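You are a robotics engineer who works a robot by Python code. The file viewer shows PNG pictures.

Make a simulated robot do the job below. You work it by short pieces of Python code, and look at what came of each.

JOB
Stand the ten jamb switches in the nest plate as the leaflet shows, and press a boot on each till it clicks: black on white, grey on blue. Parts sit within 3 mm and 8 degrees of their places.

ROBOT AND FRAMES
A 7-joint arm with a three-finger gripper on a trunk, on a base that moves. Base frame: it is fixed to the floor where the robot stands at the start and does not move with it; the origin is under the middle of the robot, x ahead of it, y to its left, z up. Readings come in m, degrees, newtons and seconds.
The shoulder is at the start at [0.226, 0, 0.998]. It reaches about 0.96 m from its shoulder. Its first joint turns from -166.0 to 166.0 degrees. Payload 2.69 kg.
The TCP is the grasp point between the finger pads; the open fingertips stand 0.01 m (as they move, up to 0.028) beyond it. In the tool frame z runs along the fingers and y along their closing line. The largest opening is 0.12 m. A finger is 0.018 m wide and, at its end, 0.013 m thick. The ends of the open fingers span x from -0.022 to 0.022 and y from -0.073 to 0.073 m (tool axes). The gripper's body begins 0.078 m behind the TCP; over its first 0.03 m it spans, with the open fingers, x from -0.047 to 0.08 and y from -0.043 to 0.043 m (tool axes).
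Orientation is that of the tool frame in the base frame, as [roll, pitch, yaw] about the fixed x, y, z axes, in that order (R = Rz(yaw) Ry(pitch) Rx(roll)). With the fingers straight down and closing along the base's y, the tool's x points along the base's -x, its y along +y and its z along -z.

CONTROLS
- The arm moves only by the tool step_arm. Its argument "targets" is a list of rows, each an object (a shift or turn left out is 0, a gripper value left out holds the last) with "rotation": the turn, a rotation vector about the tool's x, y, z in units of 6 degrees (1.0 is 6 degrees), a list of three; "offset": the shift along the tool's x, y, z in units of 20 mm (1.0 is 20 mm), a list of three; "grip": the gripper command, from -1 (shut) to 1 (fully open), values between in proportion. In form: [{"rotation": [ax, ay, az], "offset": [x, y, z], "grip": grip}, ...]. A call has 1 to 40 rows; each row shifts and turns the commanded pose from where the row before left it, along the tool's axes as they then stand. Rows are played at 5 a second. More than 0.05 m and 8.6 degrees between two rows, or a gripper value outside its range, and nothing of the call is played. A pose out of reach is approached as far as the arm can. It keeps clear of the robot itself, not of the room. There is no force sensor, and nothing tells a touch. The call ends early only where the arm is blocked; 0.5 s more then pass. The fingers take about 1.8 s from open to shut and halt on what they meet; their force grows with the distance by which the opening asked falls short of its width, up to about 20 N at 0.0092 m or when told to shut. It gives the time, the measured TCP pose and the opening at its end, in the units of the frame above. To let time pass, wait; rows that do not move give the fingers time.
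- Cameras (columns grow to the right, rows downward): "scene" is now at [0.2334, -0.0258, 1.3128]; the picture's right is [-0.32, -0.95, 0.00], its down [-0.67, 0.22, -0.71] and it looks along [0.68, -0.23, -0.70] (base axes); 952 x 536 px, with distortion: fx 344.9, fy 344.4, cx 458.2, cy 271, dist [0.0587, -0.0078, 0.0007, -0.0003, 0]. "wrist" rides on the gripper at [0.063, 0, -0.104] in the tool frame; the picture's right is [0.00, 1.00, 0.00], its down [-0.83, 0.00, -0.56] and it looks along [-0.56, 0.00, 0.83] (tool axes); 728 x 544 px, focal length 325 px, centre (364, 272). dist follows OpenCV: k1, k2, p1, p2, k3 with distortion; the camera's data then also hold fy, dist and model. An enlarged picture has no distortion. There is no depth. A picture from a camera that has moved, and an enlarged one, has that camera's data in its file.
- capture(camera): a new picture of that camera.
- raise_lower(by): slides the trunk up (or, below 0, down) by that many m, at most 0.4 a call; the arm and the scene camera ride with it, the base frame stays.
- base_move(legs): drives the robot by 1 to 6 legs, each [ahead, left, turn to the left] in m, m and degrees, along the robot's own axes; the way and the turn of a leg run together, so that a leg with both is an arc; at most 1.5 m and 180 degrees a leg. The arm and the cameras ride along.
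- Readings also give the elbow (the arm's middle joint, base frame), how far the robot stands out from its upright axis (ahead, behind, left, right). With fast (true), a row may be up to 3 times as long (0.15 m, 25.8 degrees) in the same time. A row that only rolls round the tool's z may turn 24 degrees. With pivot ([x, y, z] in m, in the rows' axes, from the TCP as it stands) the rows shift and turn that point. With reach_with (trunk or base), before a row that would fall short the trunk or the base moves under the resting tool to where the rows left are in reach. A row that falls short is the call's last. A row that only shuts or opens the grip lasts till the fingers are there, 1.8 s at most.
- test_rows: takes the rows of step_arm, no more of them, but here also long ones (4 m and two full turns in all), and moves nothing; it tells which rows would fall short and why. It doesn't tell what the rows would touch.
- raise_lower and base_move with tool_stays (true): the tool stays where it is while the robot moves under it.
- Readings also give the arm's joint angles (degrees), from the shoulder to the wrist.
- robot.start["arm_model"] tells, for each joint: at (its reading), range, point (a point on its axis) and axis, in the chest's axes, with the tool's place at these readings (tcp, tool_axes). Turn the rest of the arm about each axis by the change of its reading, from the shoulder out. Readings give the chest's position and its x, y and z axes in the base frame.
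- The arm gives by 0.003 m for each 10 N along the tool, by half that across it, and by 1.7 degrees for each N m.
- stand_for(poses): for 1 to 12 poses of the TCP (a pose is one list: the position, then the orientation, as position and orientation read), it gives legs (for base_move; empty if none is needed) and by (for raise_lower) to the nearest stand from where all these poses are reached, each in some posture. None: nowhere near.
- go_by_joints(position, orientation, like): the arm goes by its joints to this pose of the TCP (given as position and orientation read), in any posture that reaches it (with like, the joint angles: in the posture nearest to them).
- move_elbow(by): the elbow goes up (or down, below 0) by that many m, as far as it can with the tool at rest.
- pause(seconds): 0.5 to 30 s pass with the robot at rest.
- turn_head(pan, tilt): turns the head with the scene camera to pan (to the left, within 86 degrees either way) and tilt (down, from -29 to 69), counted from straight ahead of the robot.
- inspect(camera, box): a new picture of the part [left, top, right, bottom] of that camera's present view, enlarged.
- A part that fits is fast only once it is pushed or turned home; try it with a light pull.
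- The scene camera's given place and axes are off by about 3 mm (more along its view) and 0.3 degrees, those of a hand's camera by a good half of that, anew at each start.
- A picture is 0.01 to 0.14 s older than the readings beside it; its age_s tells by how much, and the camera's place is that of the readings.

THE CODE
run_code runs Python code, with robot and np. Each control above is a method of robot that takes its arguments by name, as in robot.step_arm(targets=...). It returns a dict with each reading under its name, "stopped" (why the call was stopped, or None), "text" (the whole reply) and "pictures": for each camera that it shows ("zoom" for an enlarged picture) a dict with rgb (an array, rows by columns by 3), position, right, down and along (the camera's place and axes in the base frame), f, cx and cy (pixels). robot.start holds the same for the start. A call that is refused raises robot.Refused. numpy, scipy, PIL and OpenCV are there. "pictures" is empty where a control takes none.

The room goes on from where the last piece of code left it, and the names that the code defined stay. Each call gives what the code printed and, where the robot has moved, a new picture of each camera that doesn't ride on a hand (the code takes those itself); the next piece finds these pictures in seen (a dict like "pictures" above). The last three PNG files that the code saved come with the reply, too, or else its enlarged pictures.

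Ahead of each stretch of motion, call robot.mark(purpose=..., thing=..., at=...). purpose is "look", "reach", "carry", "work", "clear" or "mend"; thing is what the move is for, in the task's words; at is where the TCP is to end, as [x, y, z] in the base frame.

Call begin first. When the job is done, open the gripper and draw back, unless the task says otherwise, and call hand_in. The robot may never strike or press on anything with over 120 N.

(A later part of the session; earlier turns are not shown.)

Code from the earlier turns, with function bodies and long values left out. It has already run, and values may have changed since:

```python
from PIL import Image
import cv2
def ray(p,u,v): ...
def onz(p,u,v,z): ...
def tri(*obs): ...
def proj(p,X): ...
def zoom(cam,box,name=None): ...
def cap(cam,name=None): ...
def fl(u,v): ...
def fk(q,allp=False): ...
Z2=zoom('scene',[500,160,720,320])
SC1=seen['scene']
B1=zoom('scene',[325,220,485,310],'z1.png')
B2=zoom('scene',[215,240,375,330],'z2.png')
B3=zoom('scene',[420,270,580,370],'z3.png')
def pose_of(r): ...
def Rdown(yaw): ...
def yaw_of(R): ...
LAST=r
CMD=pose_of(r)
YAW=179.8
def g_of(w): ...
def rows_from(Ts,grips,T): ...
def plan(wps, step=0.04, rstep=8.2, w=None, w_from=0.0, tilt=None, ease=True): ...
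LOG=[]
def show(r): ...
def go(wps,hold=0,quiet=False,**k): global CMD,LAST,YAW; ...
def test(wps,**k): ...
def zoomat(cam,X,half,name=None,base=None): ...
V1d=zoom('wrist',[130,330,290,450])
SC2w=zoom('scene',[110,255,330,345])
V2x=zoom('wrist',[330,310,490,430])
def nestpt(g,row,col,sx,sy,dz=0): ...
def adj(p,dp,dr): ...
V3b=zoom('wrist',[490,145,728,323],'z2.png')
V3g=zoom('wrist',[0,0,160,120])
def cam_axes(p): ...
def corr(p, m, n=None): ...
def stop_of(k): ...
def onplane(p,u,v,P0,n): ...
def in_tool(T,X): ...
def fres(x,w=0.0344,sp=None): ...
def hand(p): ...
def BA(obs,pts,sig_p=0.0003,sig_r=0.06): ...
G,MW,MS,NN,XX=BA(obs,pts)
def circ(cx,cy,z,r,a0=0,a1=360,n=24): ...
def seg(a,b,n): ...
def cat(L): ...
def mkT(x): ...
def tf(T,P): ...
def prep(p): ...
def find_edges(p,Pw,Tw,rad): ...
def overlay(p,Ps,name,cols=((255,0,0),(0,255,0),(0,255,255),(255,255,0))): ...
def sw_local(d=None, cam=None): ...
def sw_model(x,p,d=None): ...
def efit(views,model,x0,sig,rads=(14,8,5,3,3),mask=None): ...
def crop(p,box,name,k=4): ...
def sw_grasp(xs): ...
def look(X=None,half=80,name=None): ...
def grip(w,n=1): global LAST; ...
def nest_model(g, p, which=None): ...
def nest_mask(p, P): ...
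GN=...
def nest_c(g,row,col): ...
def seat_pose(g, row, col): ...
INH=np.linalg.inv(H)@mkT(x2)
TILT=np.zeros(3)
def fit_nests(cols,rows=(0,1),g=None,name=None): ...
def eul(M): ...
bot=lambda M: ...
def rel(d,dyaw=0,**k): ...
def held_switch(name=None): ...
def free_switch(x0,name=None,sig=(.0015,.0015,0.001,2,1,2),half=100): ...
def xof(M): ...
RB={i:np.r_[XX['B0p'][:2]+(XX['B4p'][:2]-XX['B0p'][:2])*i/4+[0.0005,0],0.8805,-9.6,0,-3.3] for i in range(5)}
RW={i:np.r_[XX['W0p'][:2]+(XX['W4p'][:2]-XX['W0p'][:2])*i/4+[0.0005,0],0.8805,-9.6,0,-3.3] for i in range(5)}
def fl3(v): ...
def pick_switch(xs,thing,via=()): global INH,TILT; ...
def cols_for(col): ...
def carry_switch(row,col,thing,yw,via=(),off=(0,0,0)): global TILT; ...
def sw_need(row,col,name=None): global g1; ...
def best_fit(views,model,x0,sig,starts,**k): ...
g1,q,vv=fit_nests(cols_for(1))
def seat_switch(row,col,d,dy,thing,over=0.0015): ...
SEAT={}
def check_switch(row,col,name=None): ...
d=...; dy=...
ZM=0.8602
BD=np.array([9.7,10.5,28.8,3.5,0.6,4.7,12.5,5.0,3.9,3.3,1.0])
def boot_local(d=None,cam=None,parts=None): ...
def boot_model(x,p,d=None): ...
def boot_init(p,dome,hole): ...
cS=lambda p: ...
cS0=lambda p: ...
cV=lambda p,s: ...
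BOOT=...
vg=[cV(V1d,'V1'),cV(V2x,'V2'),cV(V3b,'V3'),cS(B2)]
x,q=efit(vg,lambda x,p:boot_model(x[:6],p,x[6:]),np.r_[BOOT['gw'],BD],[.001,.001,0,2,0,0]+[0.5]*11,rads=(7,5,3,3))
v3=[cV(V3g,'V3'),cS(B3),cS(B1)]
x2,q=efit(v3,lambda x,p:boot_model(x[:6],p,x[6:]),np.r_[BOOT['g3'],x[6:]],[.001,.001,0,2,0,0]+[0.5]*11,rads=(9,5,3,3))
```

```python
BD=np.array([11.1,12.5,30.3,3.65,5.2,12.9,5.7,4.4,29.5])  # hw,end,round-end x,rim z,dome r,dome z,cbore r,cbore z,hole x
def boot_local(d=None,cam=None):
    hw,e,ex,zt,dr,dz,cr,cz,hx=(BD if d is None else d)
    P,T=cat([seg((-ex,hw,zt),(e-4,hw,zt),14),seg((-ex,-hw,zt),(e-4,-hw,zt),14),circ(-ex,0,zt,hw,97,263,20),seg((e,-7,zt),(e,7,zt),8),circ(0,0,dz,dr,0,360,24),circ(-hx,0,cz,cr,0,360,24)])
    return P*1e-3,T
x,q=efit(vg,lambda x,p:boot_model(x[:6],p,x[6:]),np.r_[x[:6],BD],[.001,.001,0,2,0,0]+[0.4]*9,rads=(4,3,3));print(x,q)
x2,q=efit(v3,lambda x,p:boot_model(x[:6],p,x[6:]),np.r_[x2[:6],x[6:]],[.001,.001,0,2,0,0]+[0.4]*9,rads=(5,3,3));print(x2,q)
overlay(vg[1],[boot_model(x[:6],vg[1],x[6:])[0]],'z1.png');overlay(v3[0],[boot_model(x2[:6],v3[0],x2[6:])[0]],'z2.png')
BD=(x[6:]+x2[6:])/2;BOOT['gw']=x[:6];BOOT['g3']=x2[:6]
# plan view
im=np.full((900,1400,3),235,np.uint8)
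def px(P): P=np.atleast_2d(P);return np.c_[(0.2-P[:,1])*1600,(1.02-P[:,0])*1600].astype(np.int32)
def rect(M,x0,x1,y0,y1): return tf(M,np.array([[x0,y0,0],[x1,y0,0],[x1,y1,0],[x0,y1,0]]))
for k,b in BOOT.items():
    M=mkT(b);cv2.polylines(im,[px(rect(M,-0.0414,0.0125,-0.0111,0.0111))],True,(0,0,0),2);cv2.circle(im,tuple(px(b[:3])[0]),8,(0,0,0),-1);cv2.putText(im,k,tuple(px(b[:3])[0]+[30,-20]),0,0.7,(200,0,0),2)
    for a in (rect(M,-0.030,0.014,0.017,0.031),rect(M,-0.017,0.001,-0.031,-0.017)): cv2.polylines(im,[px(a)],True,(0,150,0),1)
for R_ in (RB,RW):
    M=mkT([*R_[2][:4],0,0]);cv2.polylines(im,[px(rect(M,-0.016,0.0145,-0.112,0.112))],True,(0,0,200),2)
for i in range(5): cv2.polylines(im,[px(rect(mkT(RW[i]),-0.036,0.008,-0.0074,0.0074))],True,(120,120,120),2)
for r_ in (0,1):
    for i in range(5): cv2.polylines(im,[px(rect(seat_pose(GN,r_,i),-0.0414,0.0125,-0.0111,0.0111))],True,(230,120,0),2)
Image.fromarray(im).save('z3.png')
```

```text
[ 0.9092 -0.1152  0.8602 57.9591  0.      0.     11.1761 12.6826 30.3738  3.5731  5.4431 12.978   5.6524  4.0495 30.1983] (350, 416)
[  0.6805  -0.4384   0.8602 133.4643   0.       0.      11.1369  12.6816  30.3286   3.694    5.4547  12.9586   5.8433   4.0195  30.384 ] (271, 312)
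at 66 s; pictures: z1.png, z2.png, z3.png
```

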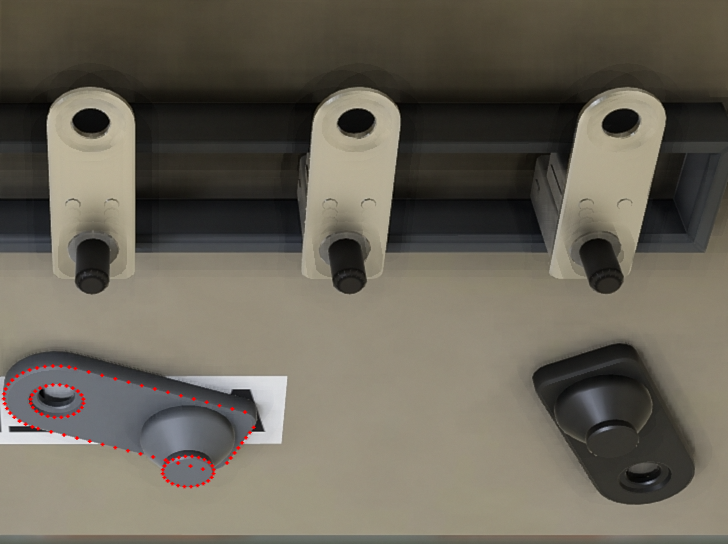

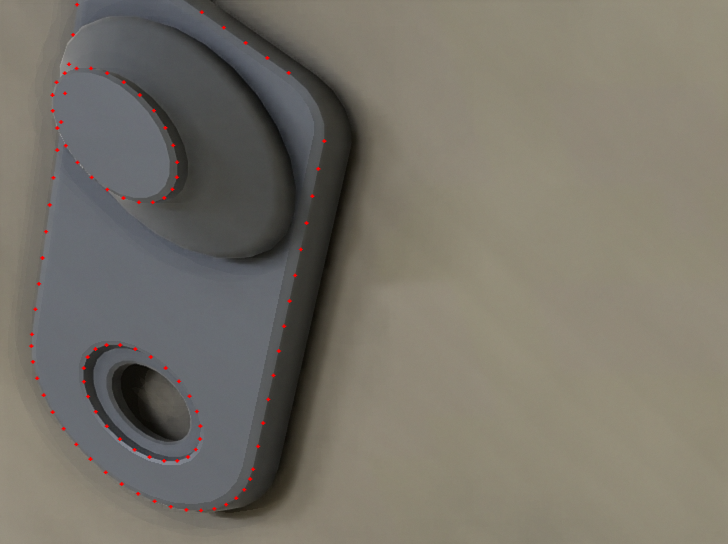

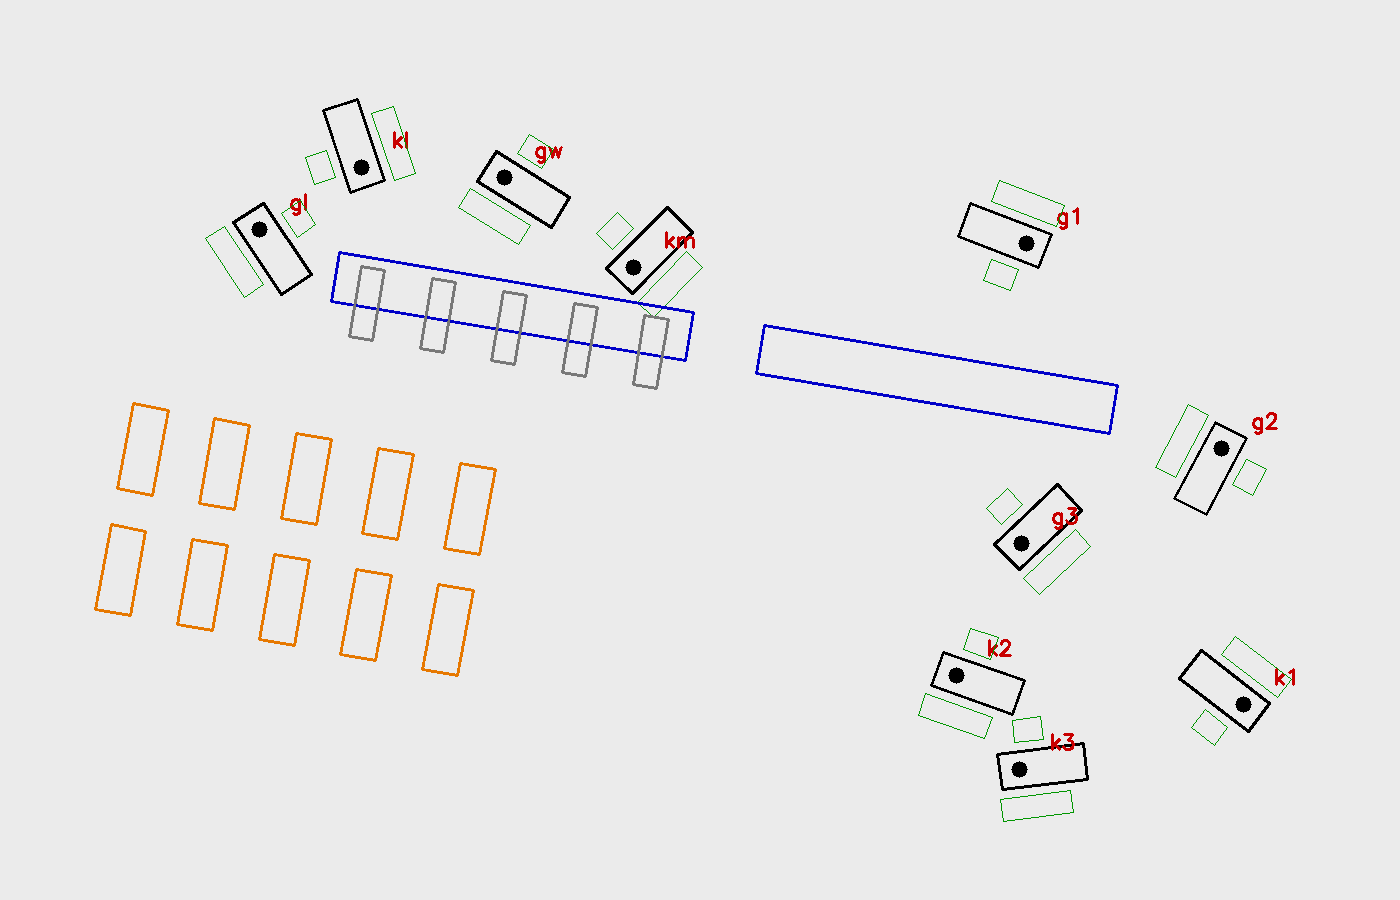

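```python
sc0=cS0(robot.start['pictures']['scene']);sc1=cS(SC1)
for a,b in [((558,42),(412,62)),((560,175),(439,204)),((402,190),(245,243))]: print('leaflet',tri((sc0,*a),(sc1,*b)))
GX=-0.005;BZ=0.0257
def boot_grasp(xb): return tf(mkT([*xb[:4],0,0]),np.array([[GX,0,BZ]]))[0]
def free_boot(x0,name=None,sig=(.002,.002,0.0015,3,0,0),half=110,rads=(16,8,5,3,3)):
    c,H=look(X=tf(mkT(x0),np.array([[-0.014,0,0.004]]))[0],half=half)
    x,q=efit([c],boot_model,x0,sig,rads=rads)
    if name: overlay(c,[boot_model(x,c)[0]],name)
    return x,q,H,c
def hover_boot(k,yw,thing,via=(),w=0.036):
    global TILT
    TILT=np.zeros(3);gp=boot_grasp(BOOT[k]);robot.mark(purpose='reach',thing=thing,at=fl3(gp))
    d=CMD[:2,3]-gp[:2];d=d/np.linalg.norm(d)
    wps=list(via)+[(*(gp[:2]+d*0.02),0.935,yw),(gp[0],gp[1],gp[2]+0.016,yw)]
    go(wps,step=[0.045]*(len(wps)-1)+[0.016],hold=1,w=w)
    x,q,H,c=free_boot(BOOT[k],'z1.png');print('boot',(x-BOOT[k])*[1e3,1e3,1e3,1,1,1],q,'hand-cmd',(H[:3,3]-CMD[:3,3])*1e3)
    return x,q,H,c
gp=boot_grasp(BOOT['g2']);print(test([(gp[0],gp[1],0.94,152),(*gp,152)]))
xb,q,H,c=hover_boot('g2',152,'grey boot')
```

```text
leaflet (array([ 1.1026, -0.5668,  1.1145]), [0.0020313369651454517, 0.002031336965145567])
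leaflet (array([ 0.9463, -0.5442,  0.8543]), [0.002659421128896331, 0.002659421128896051])
leaflet (array([ 1.0136, -0.1298,  0.8489]), [0.0005090088055175178, 0.0005090088055174701])
every row is in reach
t 69.1 pos [0.7348, -0.5609, 0.9004] ori [180.0, 0.4, 152.1] w 0.0359 | err mm [-0.8  0.3 -1.5] deg [-0.  -0.4 -0.1] | q [74.7, 102.6, -82.1, 91.1, -77.2, 97.0, -143.5] stopped None
boot [-0.577   1.3046  0.1465 -1.5709  0.      0.    ] (93, 104) hand-cmd [ 1.0067 -0.4082  0.4381]
at 69 s; pictures: scene, z1.png
```

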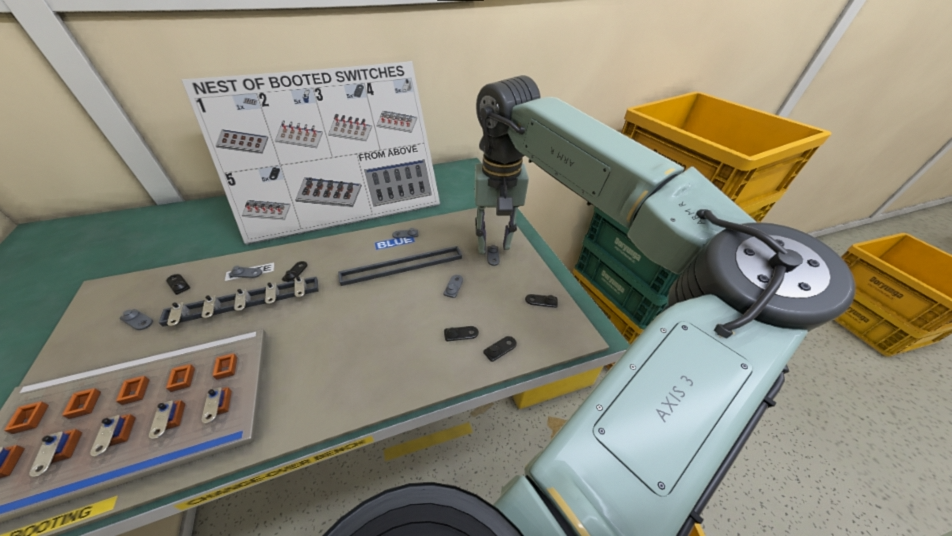

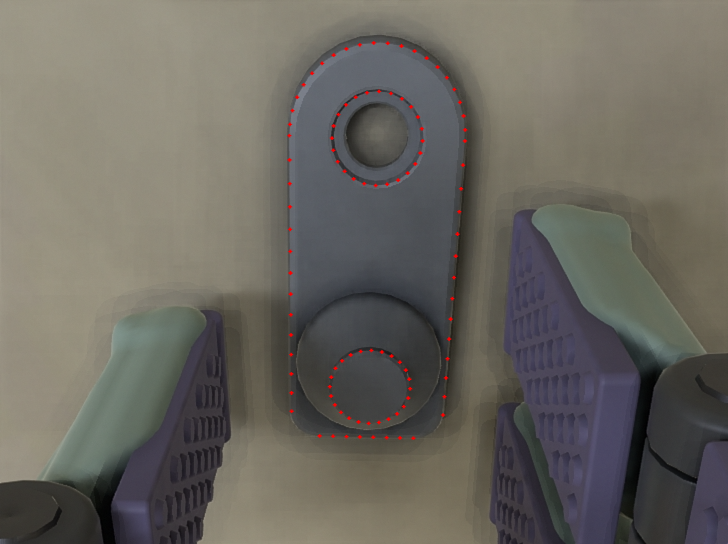

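```python
L1=zoom('scene',[360,155,440,215]);crop(L1,(150,60,820,500),'z3.png',k=2)
SCb=zoom('scene',[0,380,240,500],'z2.png')
def take_boot(xb,H):
    global INH
    gp=boot_grasp(xb);d=gp-H[:3,3];dy=(xb[3]-yaw_of(H)+90)%180-90;p=CMD[:3,3].copy()
    if np.hypot(*d[:2])>0.006 or abs(dy)>6 or abs(d[2]+0.016)>0.003: raise RuntimeError('large correction %s %s'%(d,dy))
    go([(p[0]+d[0],p[1]+d[1],p[2]-0.007,YAW+dy),(*(p+d),YAW+dy)],step=[0.007,0.005],hold=1)
    x,q,H,c=free_boot(xb,rads=(10,5,3,3));print('before closing',in_tool(H,x[:3])*1e3,q)
    r=grip(0.0)
    x,q,H,c=free_boot(x,'z1.png',sig=(.001,.001,.001,2,1,1),rads=(10,5,3,3));INH=np.linalg.inv(H)@mkT(x);print('held',INH[:3,3]*1e3,eul(INH).round(2),q)
    if not 0.0195<r['width']<0.024: raise RuntimeError('width')
take_boot(xb,H)
```

```text
t 70.3 pos [0.7348, -0.5583, 0.8876] ori [179.8, 0.5, 150.5] w 0.0359 | err mm [0.8 1.1 2. ] deg [-0.2  -0.5  -0.11] | q [75.1, 101.7, -83.0, 92.5, -78.2, 95.8, -141.4] stopped None
before closing [-4.6289 -0.0438 27.7185] (79, 104)
t 71.3 pos [0.7345, -0.5582, 0.8874] ori [179.9, 0.5, 150.5] w 0.0232 | err mm [0.5 1.2 1.8] deg [-0.1  -0.5  -0.11] | q [75.1, 101.7, -83.1, 92.4, -78.1, 95.9, -141.3] stopped None
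held [-4.7645 -0.1259 27.7566] [ 179.85   -1.51 -179.7 ] (81, 104)
at 71 s; pictures: scene, z3.png, z2.png, z1.png
```

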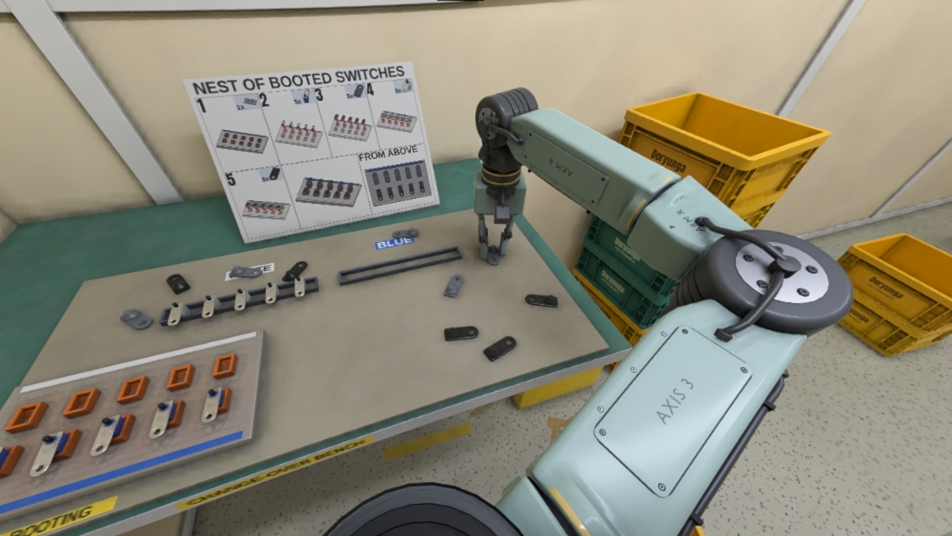

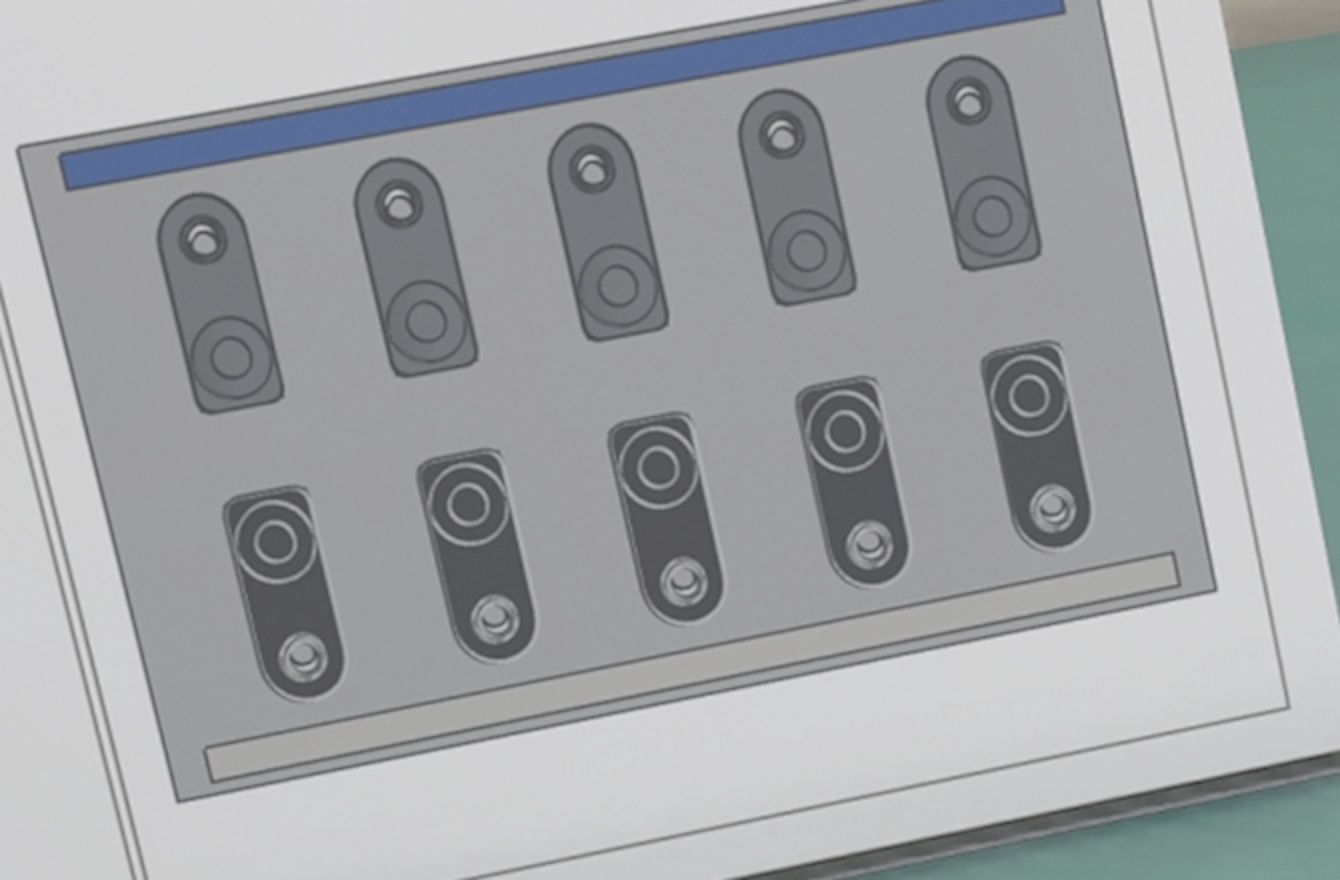

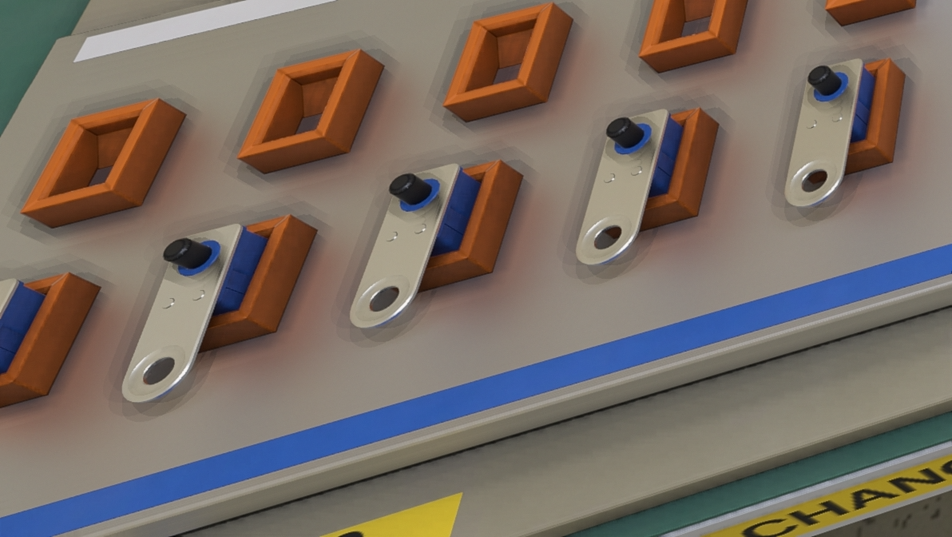

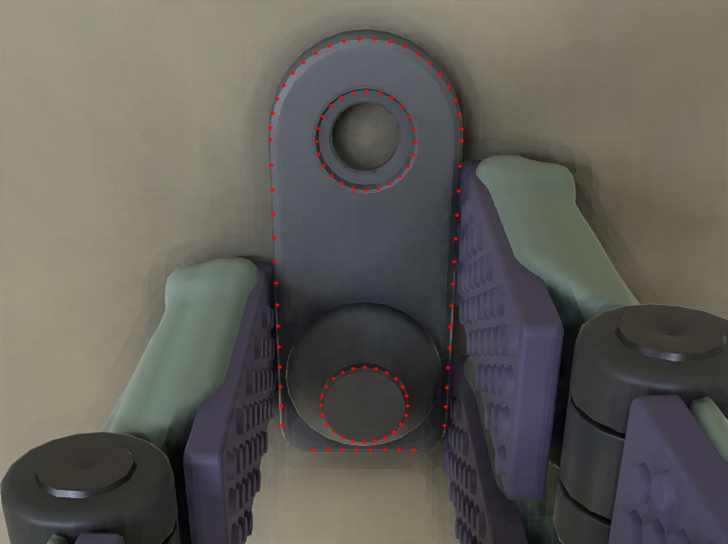

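```python
sc_=cap('scene');z=zoomat('scene',[0.735,-0.56,0.865],40,None,cS(sc_));crop(z,(250,100,700,450),'z1.png',k=2)
c,H=look(half=110);print('hand',H[:3,3],'cmd',CMD[:3,3])
T=pose_of(LAST);ch=np.eye(4);ch[:3,:3]=np.array(LAST['chest axes']).T;ch[:3,3]=LAST['chest position']
for C,pos,ori,w,q in LOG[-6:]: print((( ch@fk(np.array(q)))[:3,3]-C[:3,3])*1e3)
```

```text
hand [ 0.7344 -0.5603  0.8874] cmd [ 0.734  -0.5594  0.8856]
[ 0.4026 -0.0434 -0.6591]
[ 0.1335  0.0282 -0.4309]
[0.073  0.0758 0.7618]
[-0.6454  0.0815 -0.2377]
[ 0.4983  0.4795 -0.569 ]
[1.0516 0.2842 2.1865]
at 71 s; pictures: z1.png
```

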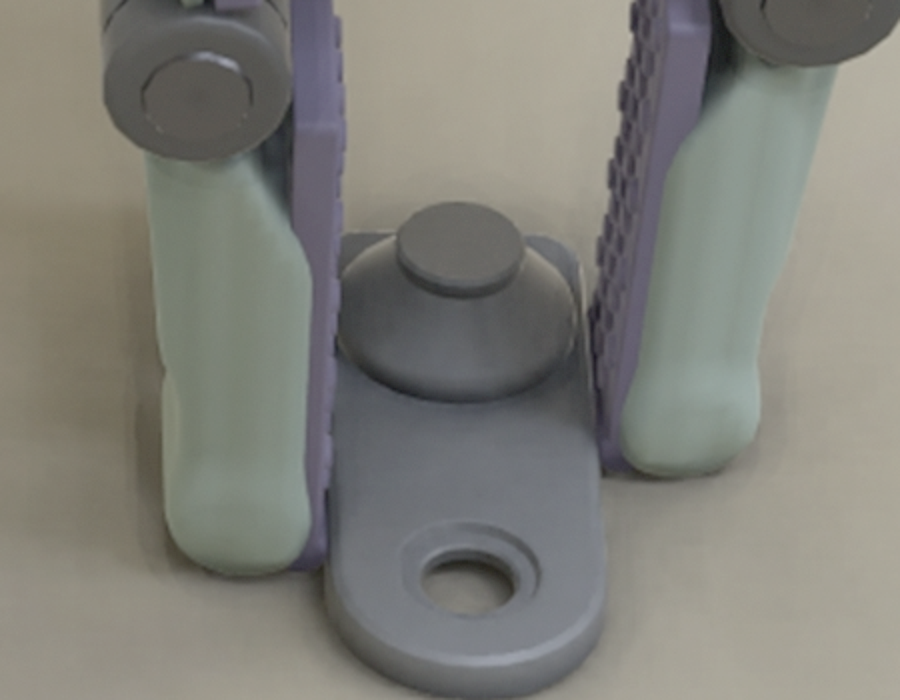

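```python
BZ=0.0279
SEAT[0,0]=mkT([-0.0001,-0.0002,0.0006,0,0,0]);SEAT[0,1]=mkT([-0.00172,-0.0003,0.0006,0,0,-4.0])
def sw_now(g,row,col):
    E=SEAT[row,col];e=eul(E);lean=e[1] if e[1]<-2 else 0
    return seat_pose(g,row,col)@mkT([E[0,3],E[1,3],0,e[2],0,lean])
def carry_boot(row,col,thing,yw,via=(),off=(-0.0005,0,0)):
    S=sw_now(GN,row,col);S=mkT([*S[:3,3],eul(S)[2],0,0]);I=mkT([*INH[:3,3],eul(INH)[2],180,0])
    t=(S@np.linalg.inv(I))[:3,3]+np.array(off)
    robot.mark(purpose='carry',thing=thing,at=fl3(t))
    p0=CMD[:3,3].copy();d=t[:2]-p0[:2];d/=np.linalg.norm(d)
    wps=[(p0[0],p0[1],p0[2]+0.02,YAW),(*(p0[:2]+d*0.02),0.945,YAW)]+list(via)+[(*(t[:2]-d*0.015),0.956,yw),(t[0],t[1],0.947,yw),(t[0],t[1],t[2]+0.013,yw)]
    go(wps,step=[0.012,0.03]+[0.045]*(len(wps)-4)+[0.02,0.012],hold=1)
def held_boot(name=None):
    H=hand(cap('wrist'));x,q,H,c=free_boot(xof(H@INH),name,sig=(.0007,.0007,.0007,1,1,1),rads=(10,5,3,3))
    I=np.linalg.inv(H)@mkT(x);print('boot in hand',I[:3,3]*1e3,eul(I).round(2),q)
    return mkT(x),H,c
def defl():
    ch=np.eye(4);ch[:3,:3]=np.array(LAST['chest axes']).T;ch[:3,3]=LAST['chest position']
    return ((ch@fk(np.array(LAST['joint angles'])))[:3,3]-CMD[:3,3])*1e3
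def boot_need(row,col,name=None,name2=None):
    global g1
    Mb,H,c=held_boot();g1,q,vv=fit_nests(cols_for(col),name=name2);S=sw_now(g1,row,col)
    d=S[:3,3]-Mb[:3,3];dy=(eul(S)[2]-eul(Mb)[2]+180)%360-180
    if name: overlay(c,[boot_model(xof(Mb),c)[0],sw_model(xof(S),c)[0]],name)
    print('grid',(g1-GN)[:4]*[1e3,1e3,1e3,1],q,'need',d*1e3,'yaw',round(dy,2),'defl',defl().round(1))
    if q[0]<45: raise RuntimeError('poor nest fit')
    return d,dy
carry_boot(0,0,'grey boot onto blue jamb switch',GN[3]+180,via=[(0.67,-0.12,0.956,168)])
d,dy=boot_need(0,0,'z1.png','z2.png')
```

```text
t 75.9 pos [0.6736, 0.1239, 0.9342] ori [179.9, 0.3, 169.5] w 0.0232 | err mm [ 1.1  1.2 -0.8] deg [-0.1  -0.3   0.17] | q [-3.6, 109.4, -82.5, 95.0, -70.3, 95.4, -78.1] stopped None
boot in hand [-4.6226 -0.0665 27.5953] [ 179.98   -2.14 -179.93] (77, 104)
grid [ 0.0094  0.8743 -0.9182 -0.1022] (86, 480) need [ -1.3155   0.6365 -12.3334] yaw 0.24 defl [ 1.4  0.  -1.8]
at 76 s; pictures: scene, z2.png, z1.png
```

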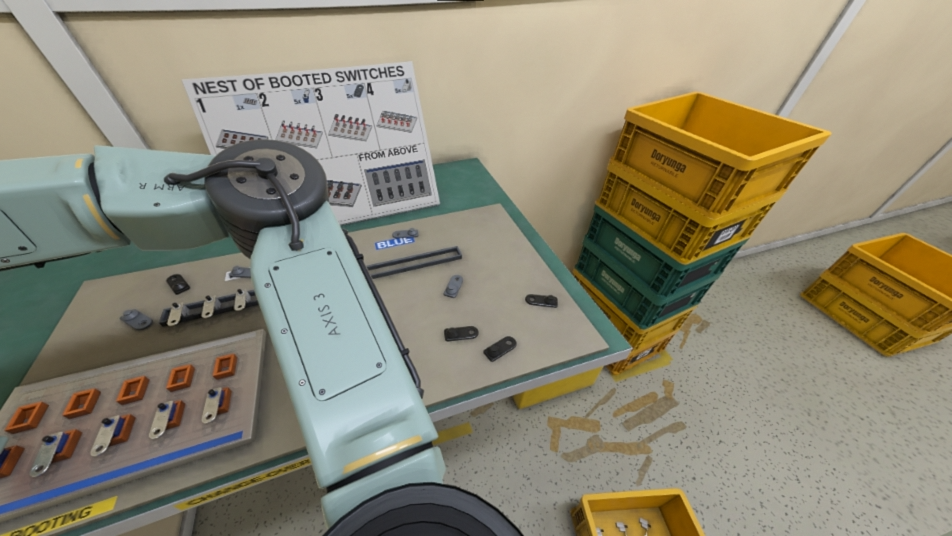

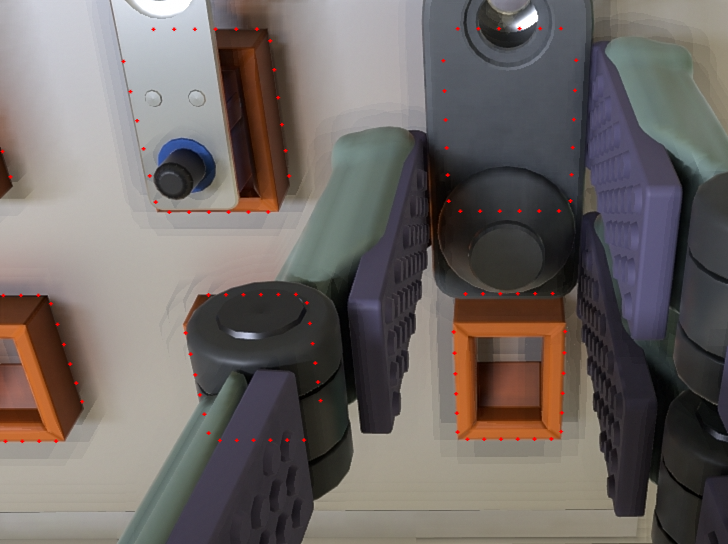

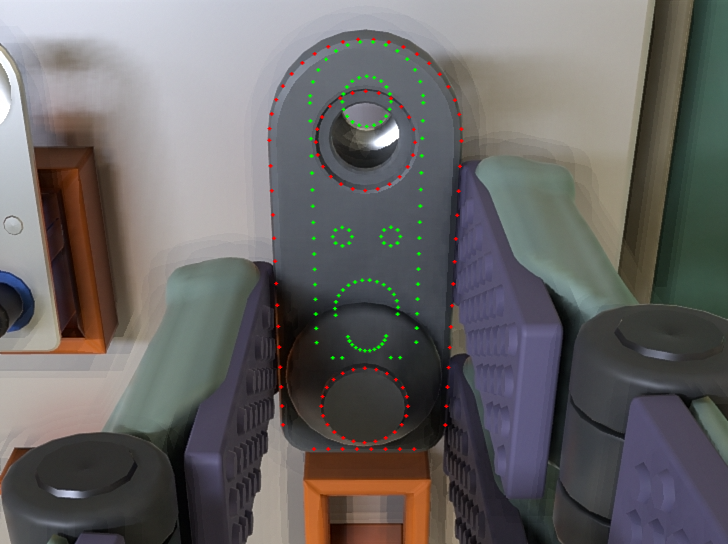

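```python
INH=mkT([*INH[:3,3],eul(INH)[2],180,0.5])
def held_boot(name=None):
    H=hand(cap('wrist'));x,q,H,c=free_boot(xof(H@INH),name,sig=(.0007,.0007,.0007,1,0.2,0.2),rads=(10,5,3,3))
    I=np.linalg.inv(H)@mkT(x);print('boot in hand',I[:3,3]*1e3,eul(I).round(2),q)
    return mkT(x),H,c
d,dy=boot_need(0,0)
robot.mark(purpose='work',thing='press grey boot on blue jamb switch',at=fl3(CMD[:3,3]+d-[0,0,0.002]))
p=CMD[:3,3].copy()
go([(p[0]+d[0],p[1]+d[1],p[2]-0.002,YAW+dy),(p[0]+d[0],p[1]+d[1],p[2]+d[2]-0.0015,YAW+dy)],step=[0.003,0.004],hold=1)
d,dy=boot_need(0,0,'z1.png')
```

```text
boot in hand [-4.0878 -0.0871 26.0775] [-179.97    0.57 -179.93] (72, 104)
grid [ 0.0021  0.868  -0.9101 -0.1007] (90, 480) need [ -0.7877   0.5561 -13.8402] yaw 0.24 defl [ 1.4  0.  -1.8]
t 77.5 pos [0.6723, 0.1236, 0.9201] ori [179.9, 0.4, 169.9] w 0.0232 | err mm [0.6 0.3 0.4] deg [-0.1  -0.4   0.01] | q [-3.6, 108.4, -83.4, 96.1, -71.3, 94.3, -78.1] stopped None
boot in hand [-4.1961 -0.1802 26.4724] [ 179.98    0.56 -179.89] (72, 104)
grid [-0.5528  1.3845 -0.8053 -0.152 ] (87, 480) need [ 0.4368 -0.1062  0.1973] yaw -0.25 defl [ 0.4  0.4 -0.1]
at 77 s; pictures: scene, z1.png
```

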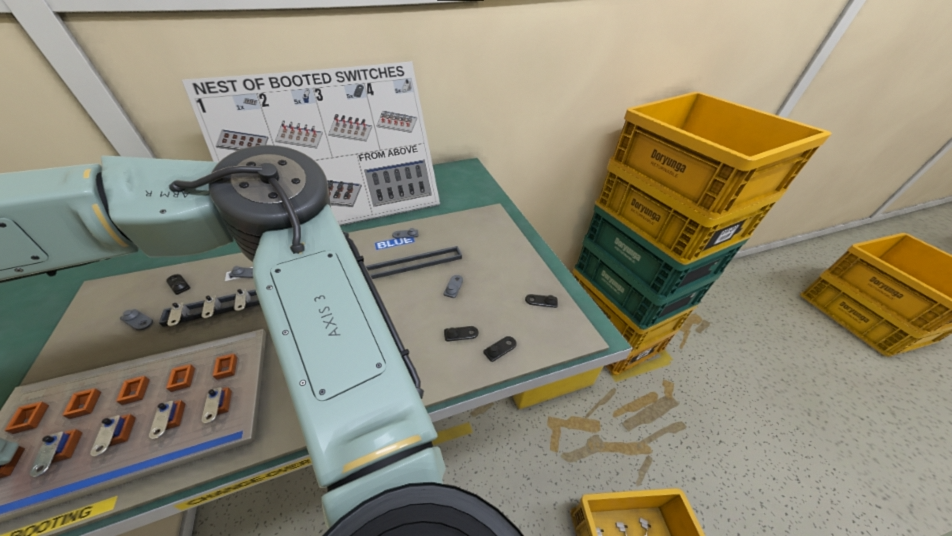

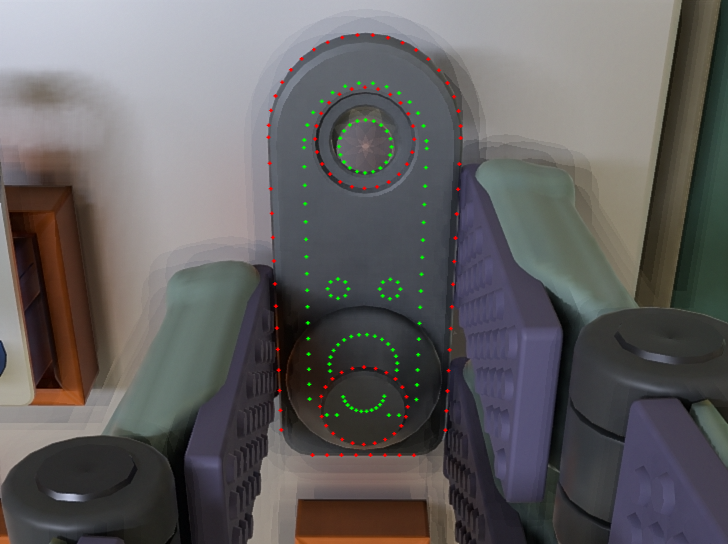

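```python
BOX=[304,135,424,285]
def held_img(): return zoom('wrist',[274,135,454,270])
def state(row,col,name=None):
    global g1
    g1,q,vv=fit_nests(cols_for(col));H=hand(cap('wrist'));S=sw_now(g1,row,col);s=in_tool(H,S[:3,3])*1e3
    z=held_img()
    if name: Image.fromarray(z['rgb']).save(name)
    print('switch origin in hand',s.round(2),'pitch/roll of hand',eul(H)[:2].round(2),q,'defl',defl().round(1),'w',LAST['width'])
    return s,z
s,I0=state(0,0,'z1.png')
rel([0,0,-0.004],step=0.002,hold=2)
s,I1=state(0,0,'z2.png')
```

```text
switch origin in hand [-4.65 -0.21 26.28] pitch/roll of hand [179.8    0.34] (88, 480) defl [ 0.4  0.4 -0.1] w 0.0232
t 78.3 pos [0.6721, 0.1235, 0.9198] ori [179.7, 0.7, 169.9] w 0.0232 | err mm [0.4 0.2 4.1] deg [-0.3  -0.7   0.01] | q [-3.5, 108.4, -83.4, 96.3, -71.5, 94.1, -77.9] stopped None
switch origin in hand [-4.59 -0.18 25.47] pitch/roll of hand [179.79   0.55] (84, 480) defl [0.4 0.3 3.9] w 0.0232
at 78 s; pictures: scene, z1.png, z2.png
```

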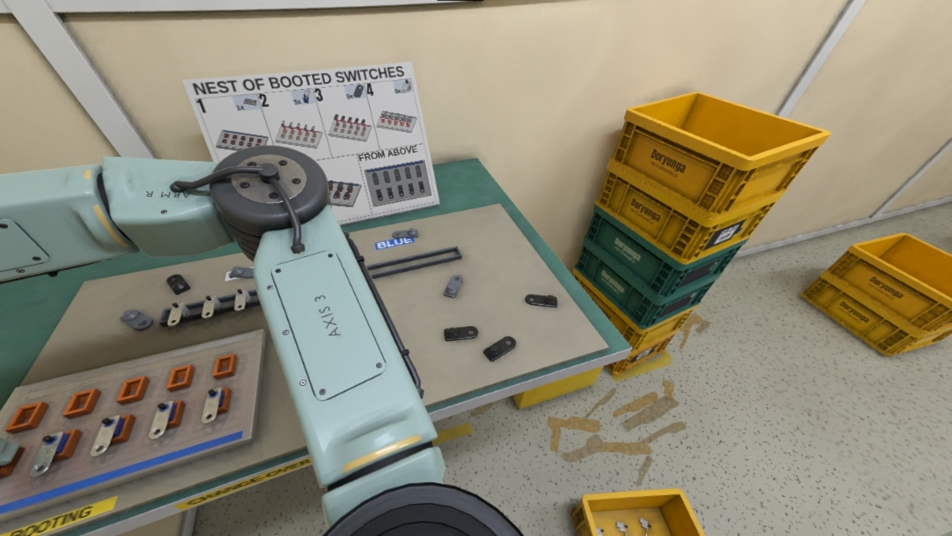

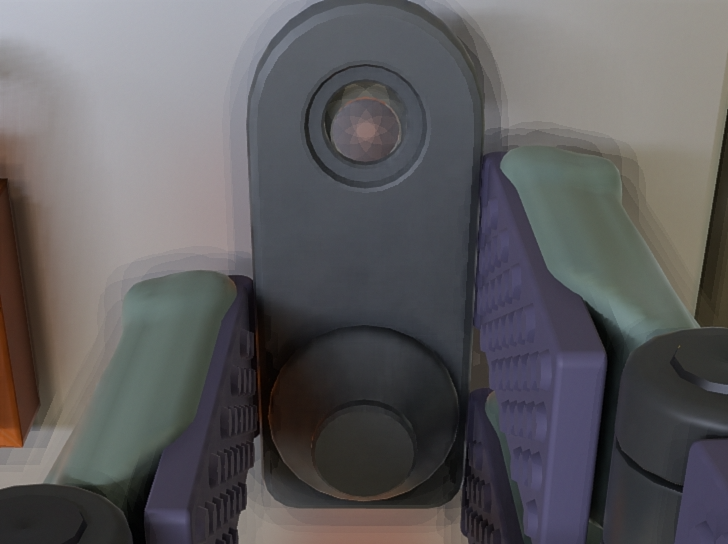

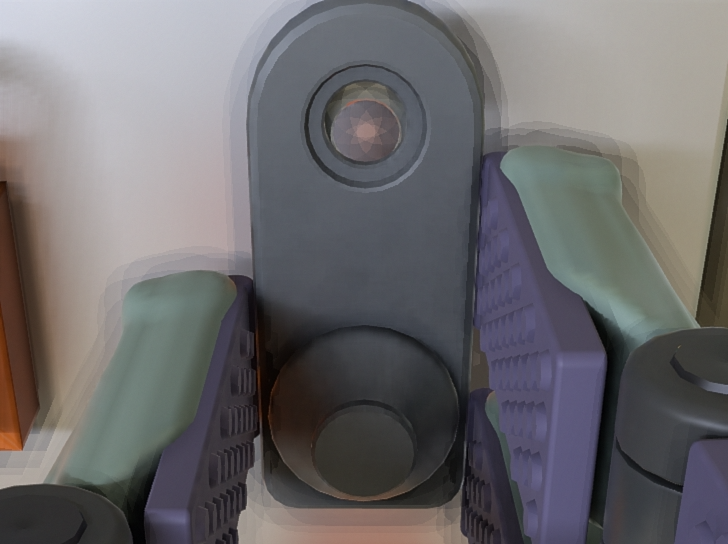

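```python
robot.mark(purpose='work',thing='light pull on grey boot',at=fl3(CMD[:3,3]+[0,0,0.0085]))
rel([0,0,0.0085],step=0.003,hold=1)
s,I2=state(0,0,'z1.png')
zoom('scene',[0,420,80,500],'z2.png');
```

```text
t 79.4 pos [0.6713, 0.1238, 0.9224] ori [179.9, 0.4, 169.9] w 0.0232 | err mm [-0.4  0.5 -1.8] deg [-0.1  -0.4   0.01] | q [-3.5, 108.6, -83.1, 96.0, -71.1, 94.5, -78.1] stopped None
switch origin in hand [-4.69  0.2  28.2 ] pitch/roll of hand [179.83   0.23] (90, 480) defl [ 0.6  0.  -1.5] w 0.0232
at 79 s; pictures: scene, z1.png, z2.png
```

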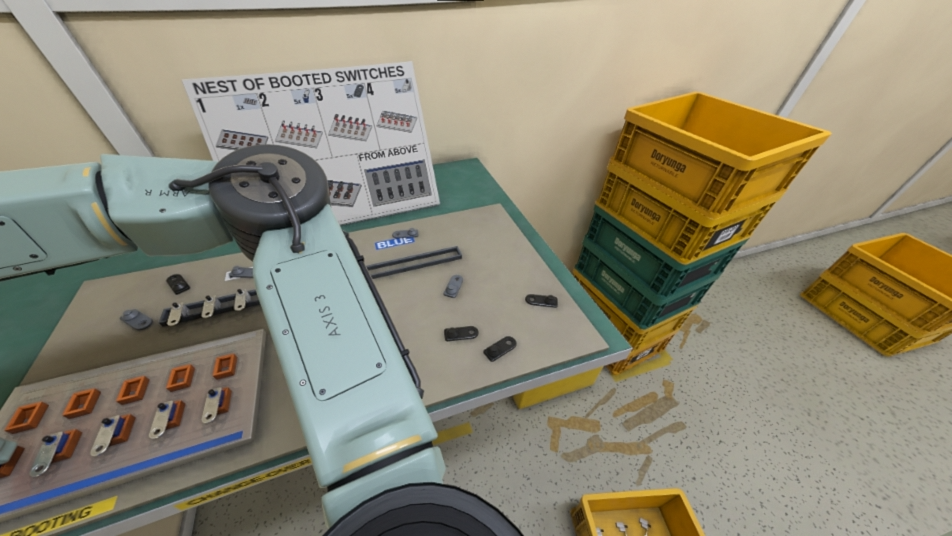

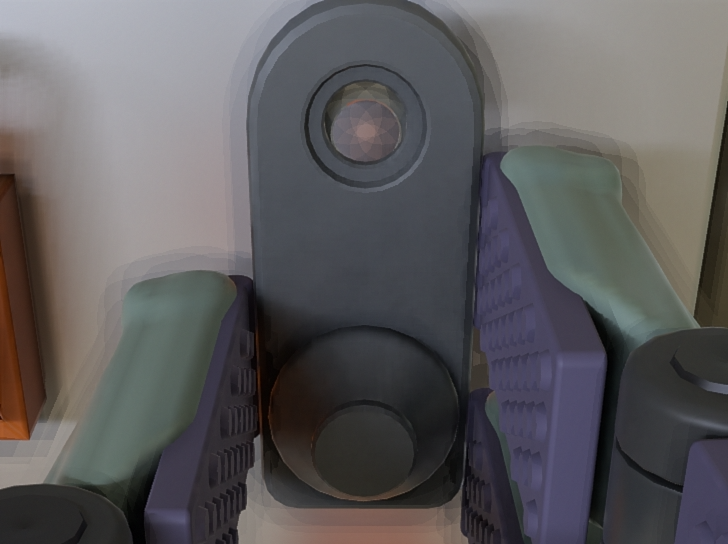

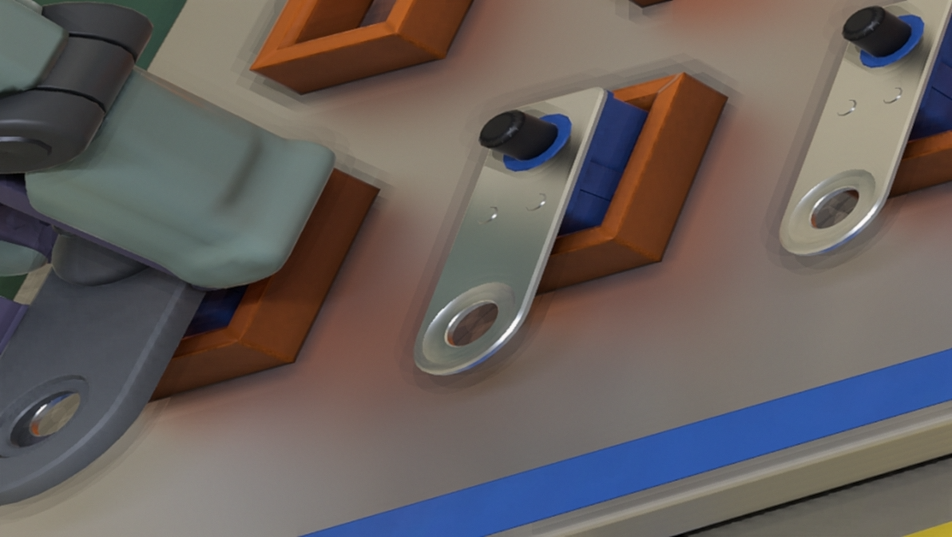

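```python
def strip(Is,name,box=(300,55,430,195),k=3):
    ims=[np.array(Image.fromarray(I['rgb']).crop(box).resize(((box[2]-box[0])*k,(box[3]-box[1])*k),Image.BICUBIC)) for I in Is]
    a=np.hstack(ims).astype(float);a=255*(a/255)**0.7;Image.fromarray(a.astype(np.uint8)).save(name)
strip([I0,I1,I2],'z1.png')
```

```text
at 79 s; pictures: z1.png
```

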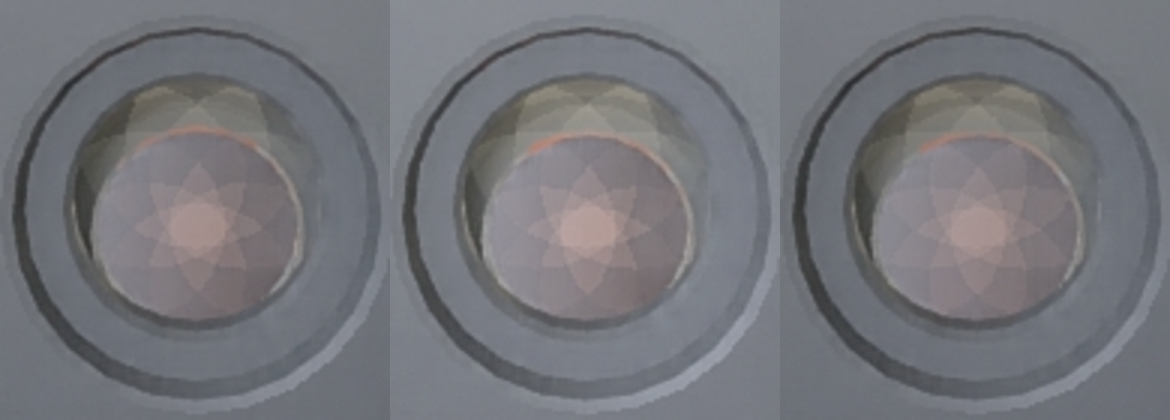

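```python
robot.mark(purpose='work',thing='seat booted switch in its nest',at=fl3(CMD[:3,3]-[0,0,0.004]))
rel([0,0,-0.004],step=0.002,hold=1)
robot.mark(purpose='clear',thing='booted blue switch',at=fl3(CMD[:3,3]+[0,0,0.028]))
grip(0.036)
rel([0,0,0.028],step=0.014,quiet=True)
def check_boot(row,col,name=None):
    g1,q,vv=fit_nests(cols_for(col));M0=seat_pose(g1,row,col);x0=xof(M0)-[0,0,0.002,0,0,0]
    c,H=look(X=tf(M0,np.array([[-0.014,0,0]]))[0],half=110)
    st=[np.r_[M0[:3,0]*dx,0,0,dp] for dx,dp in((0,0),(-0.0016,-4))]
    x,q=best_fit([c],boot_model,x0,(.0015,.0015,0.001,2,1,2),st,rads=(10,5,3,3))
    if name: overlay(c,[boot_model(x,c)[0]],name)
    E=np.linalg.inv(M0)@mkT(x);print('boot vs ideal plate',E[:3,3]*1e3,eul(E).round(2),q)
    return c
c=check_boot(0,0,'z1.png')
zoom('scene',[0,420,80,500],'z2.png');
```

```text
t 80.1 pos [0.6718, 0.1227, 0.9202] ori [179.9, 0.5, 169.8] w 0.0232 | err mm [ 0.1 -0.6  0. ] deg [-0.1  -0.5   0.11] | q [-3.5, 108.4, -83.3, 96.2, -71.3, 94.3, -78.0] stopped None
t 80.9 pos [0.6709, 0.1235, 0.9177] ori [179.9, 0.5, 169.8] w 0.0354 | err mm [-0.8  0.2 -2.5] deg [-0.1  -0.5   0.11] | q [-3.5, 108.4, -83.4, 96.3, -71.4, 94.2, -78.0] stopped None
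boot vs ideal plate [-1.9809 -0.5281 -0.1176] [-0.37 -3.97  0.1 ] (86, 104)
at 82 s; pictures: scene, z1.png, z2.png
```

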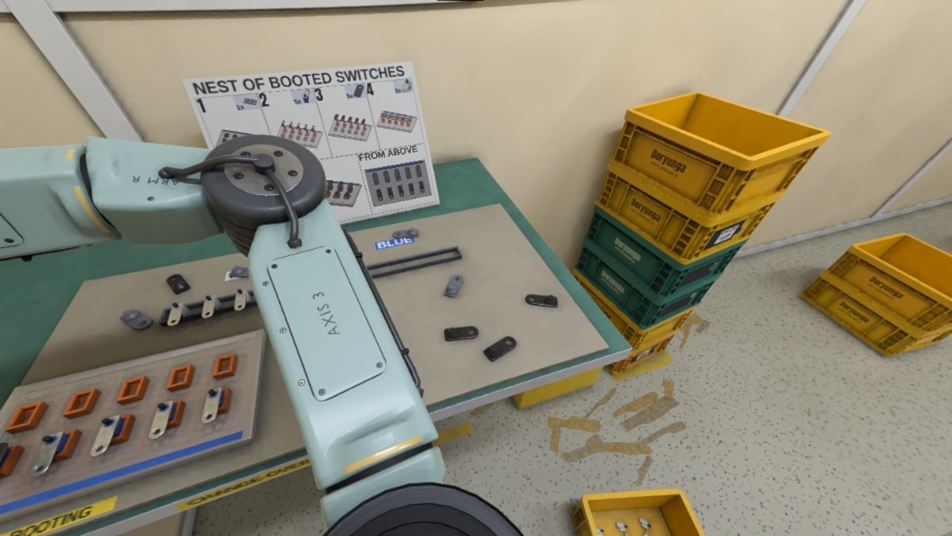

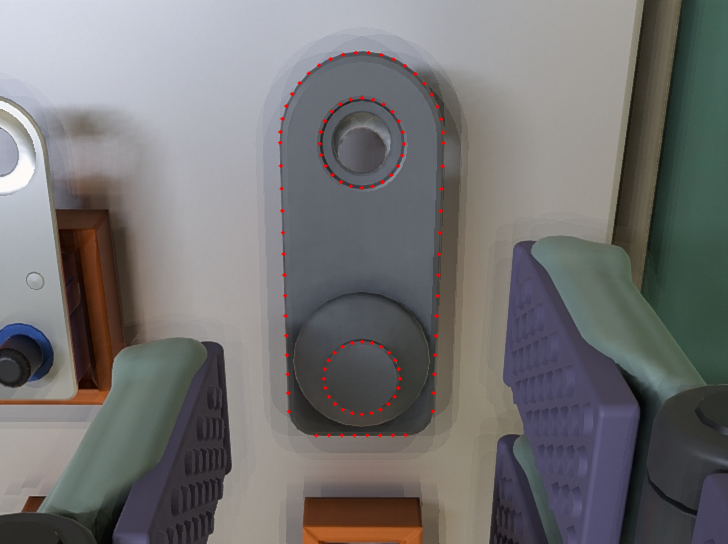

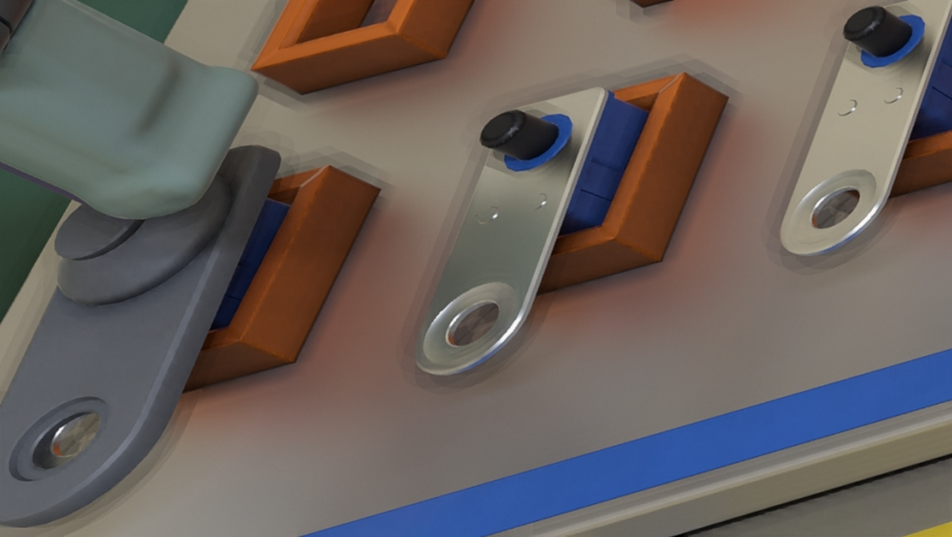

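```python
BD=np.array([11.5,13.0,30.3,3.2,0.4,5.45,12.95,3.75,30.3,2.6])  # hw,end,round-end x,far rim z,near rim z,dome r,dome z,hole r,hole x,hole z
def boot_local(d=None,cam=None):
    hw,e,ex,zt,zb,dr,dz,hr,hx,hz=(BD if d is None else d);cam=cam*1e3
    P,T=cat([seg((-ex,hw,0),(e-4,hw,0),16),seg((-ex,-hw,0),(e-4,-hw,0),16),circ(-ex,0,0,hw,97,263,24),seg((e,-7.5,0),(e,7.5,0),12)])
    out=P[:,:2]-np.c_[np.clip(P[:,0],-ex,e-hw),np.zeros(len(P))];out[:32,0]=0;out[-12:,1]=0;out/=np.linalg.norm(out,axis=1)[:,None]
    f=(out*(cam-P)[:,:2]).sum(1);P[:,2]=np.where(f>0,zb,zt)
    P,T=cat([(P,T),circ(0,0,dz,dr,0,360,20),circ(-hx,0,hz,hr,0,360,16)]);return P*1e-3,T
x,q=efit(vg,lambda x,p:boot_model(x[:6],p,x[6:]),np.r_[BOOT['gw'],BD],[.001,.001,0,2,0,0]+[0.3]*10,rads=(3,3,2));print(x,q)
x2,q=efit(v3,lambda x,p:boot_model(x[:6],p,x[6:]),np.r_[BOOT['g3'],BD],[.001,.001,0,2,0,0]+[0.3]*10,rads=(4,3,2));print(x2,q)
overlay(v3[0],[boot_model(x2[:6],v3[0],x2[6:])[0]],'z2.png')
BD=(x[6:]+x2[6:])/2
gp=boot_grasp(BOOT['gl']);print(test([(gp[0],gp[1],0.94,213.6),(*gp,213.6)]))
xb,q,H,c=hover_boot('gl',213.6,'grey boot')
sc_=cap('scene');cs=cS(zoomat('scene',xb[:3],60,'z3.png',cS(sc_)))
```

```text
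[ 0.9093 -0.1152  0.8602 57.7227  0.      0.     11.3895 12.8126 30.3289  3.3692  0.1522  5.4608 12.9426  3.8444 30.4052  2.734 ] (379, 416)
[  0.6805  -0.4384   0.8602 133.4082   0.       0.      11.4219  13.0192  30.3357   3.3028   0.2844   5.4351  12.9457   3.898   30.4113   2.7945] (291, 312)
every row is in reach
t 83.9 pos [0.8714, 0.0343, 0.9048] ori [-179.5, 0.2, -146.4] w 0.0354 | err mm [-0.9 -0.7  0.7] deg [ 0.5 -0.2  0. ] | q [-1.1, 101.7, -84.6, 66.6, -81.9, 99.4, -154.3] stopped None
boot [0.7385 0.616  0.4878 0.0054 0.     0.    ] (63, 104) hand-cmd [ 1.8796 -0.4095  1.2286]
at 84 s; pictures: scene, z2.png, z1.png, z3.png
```

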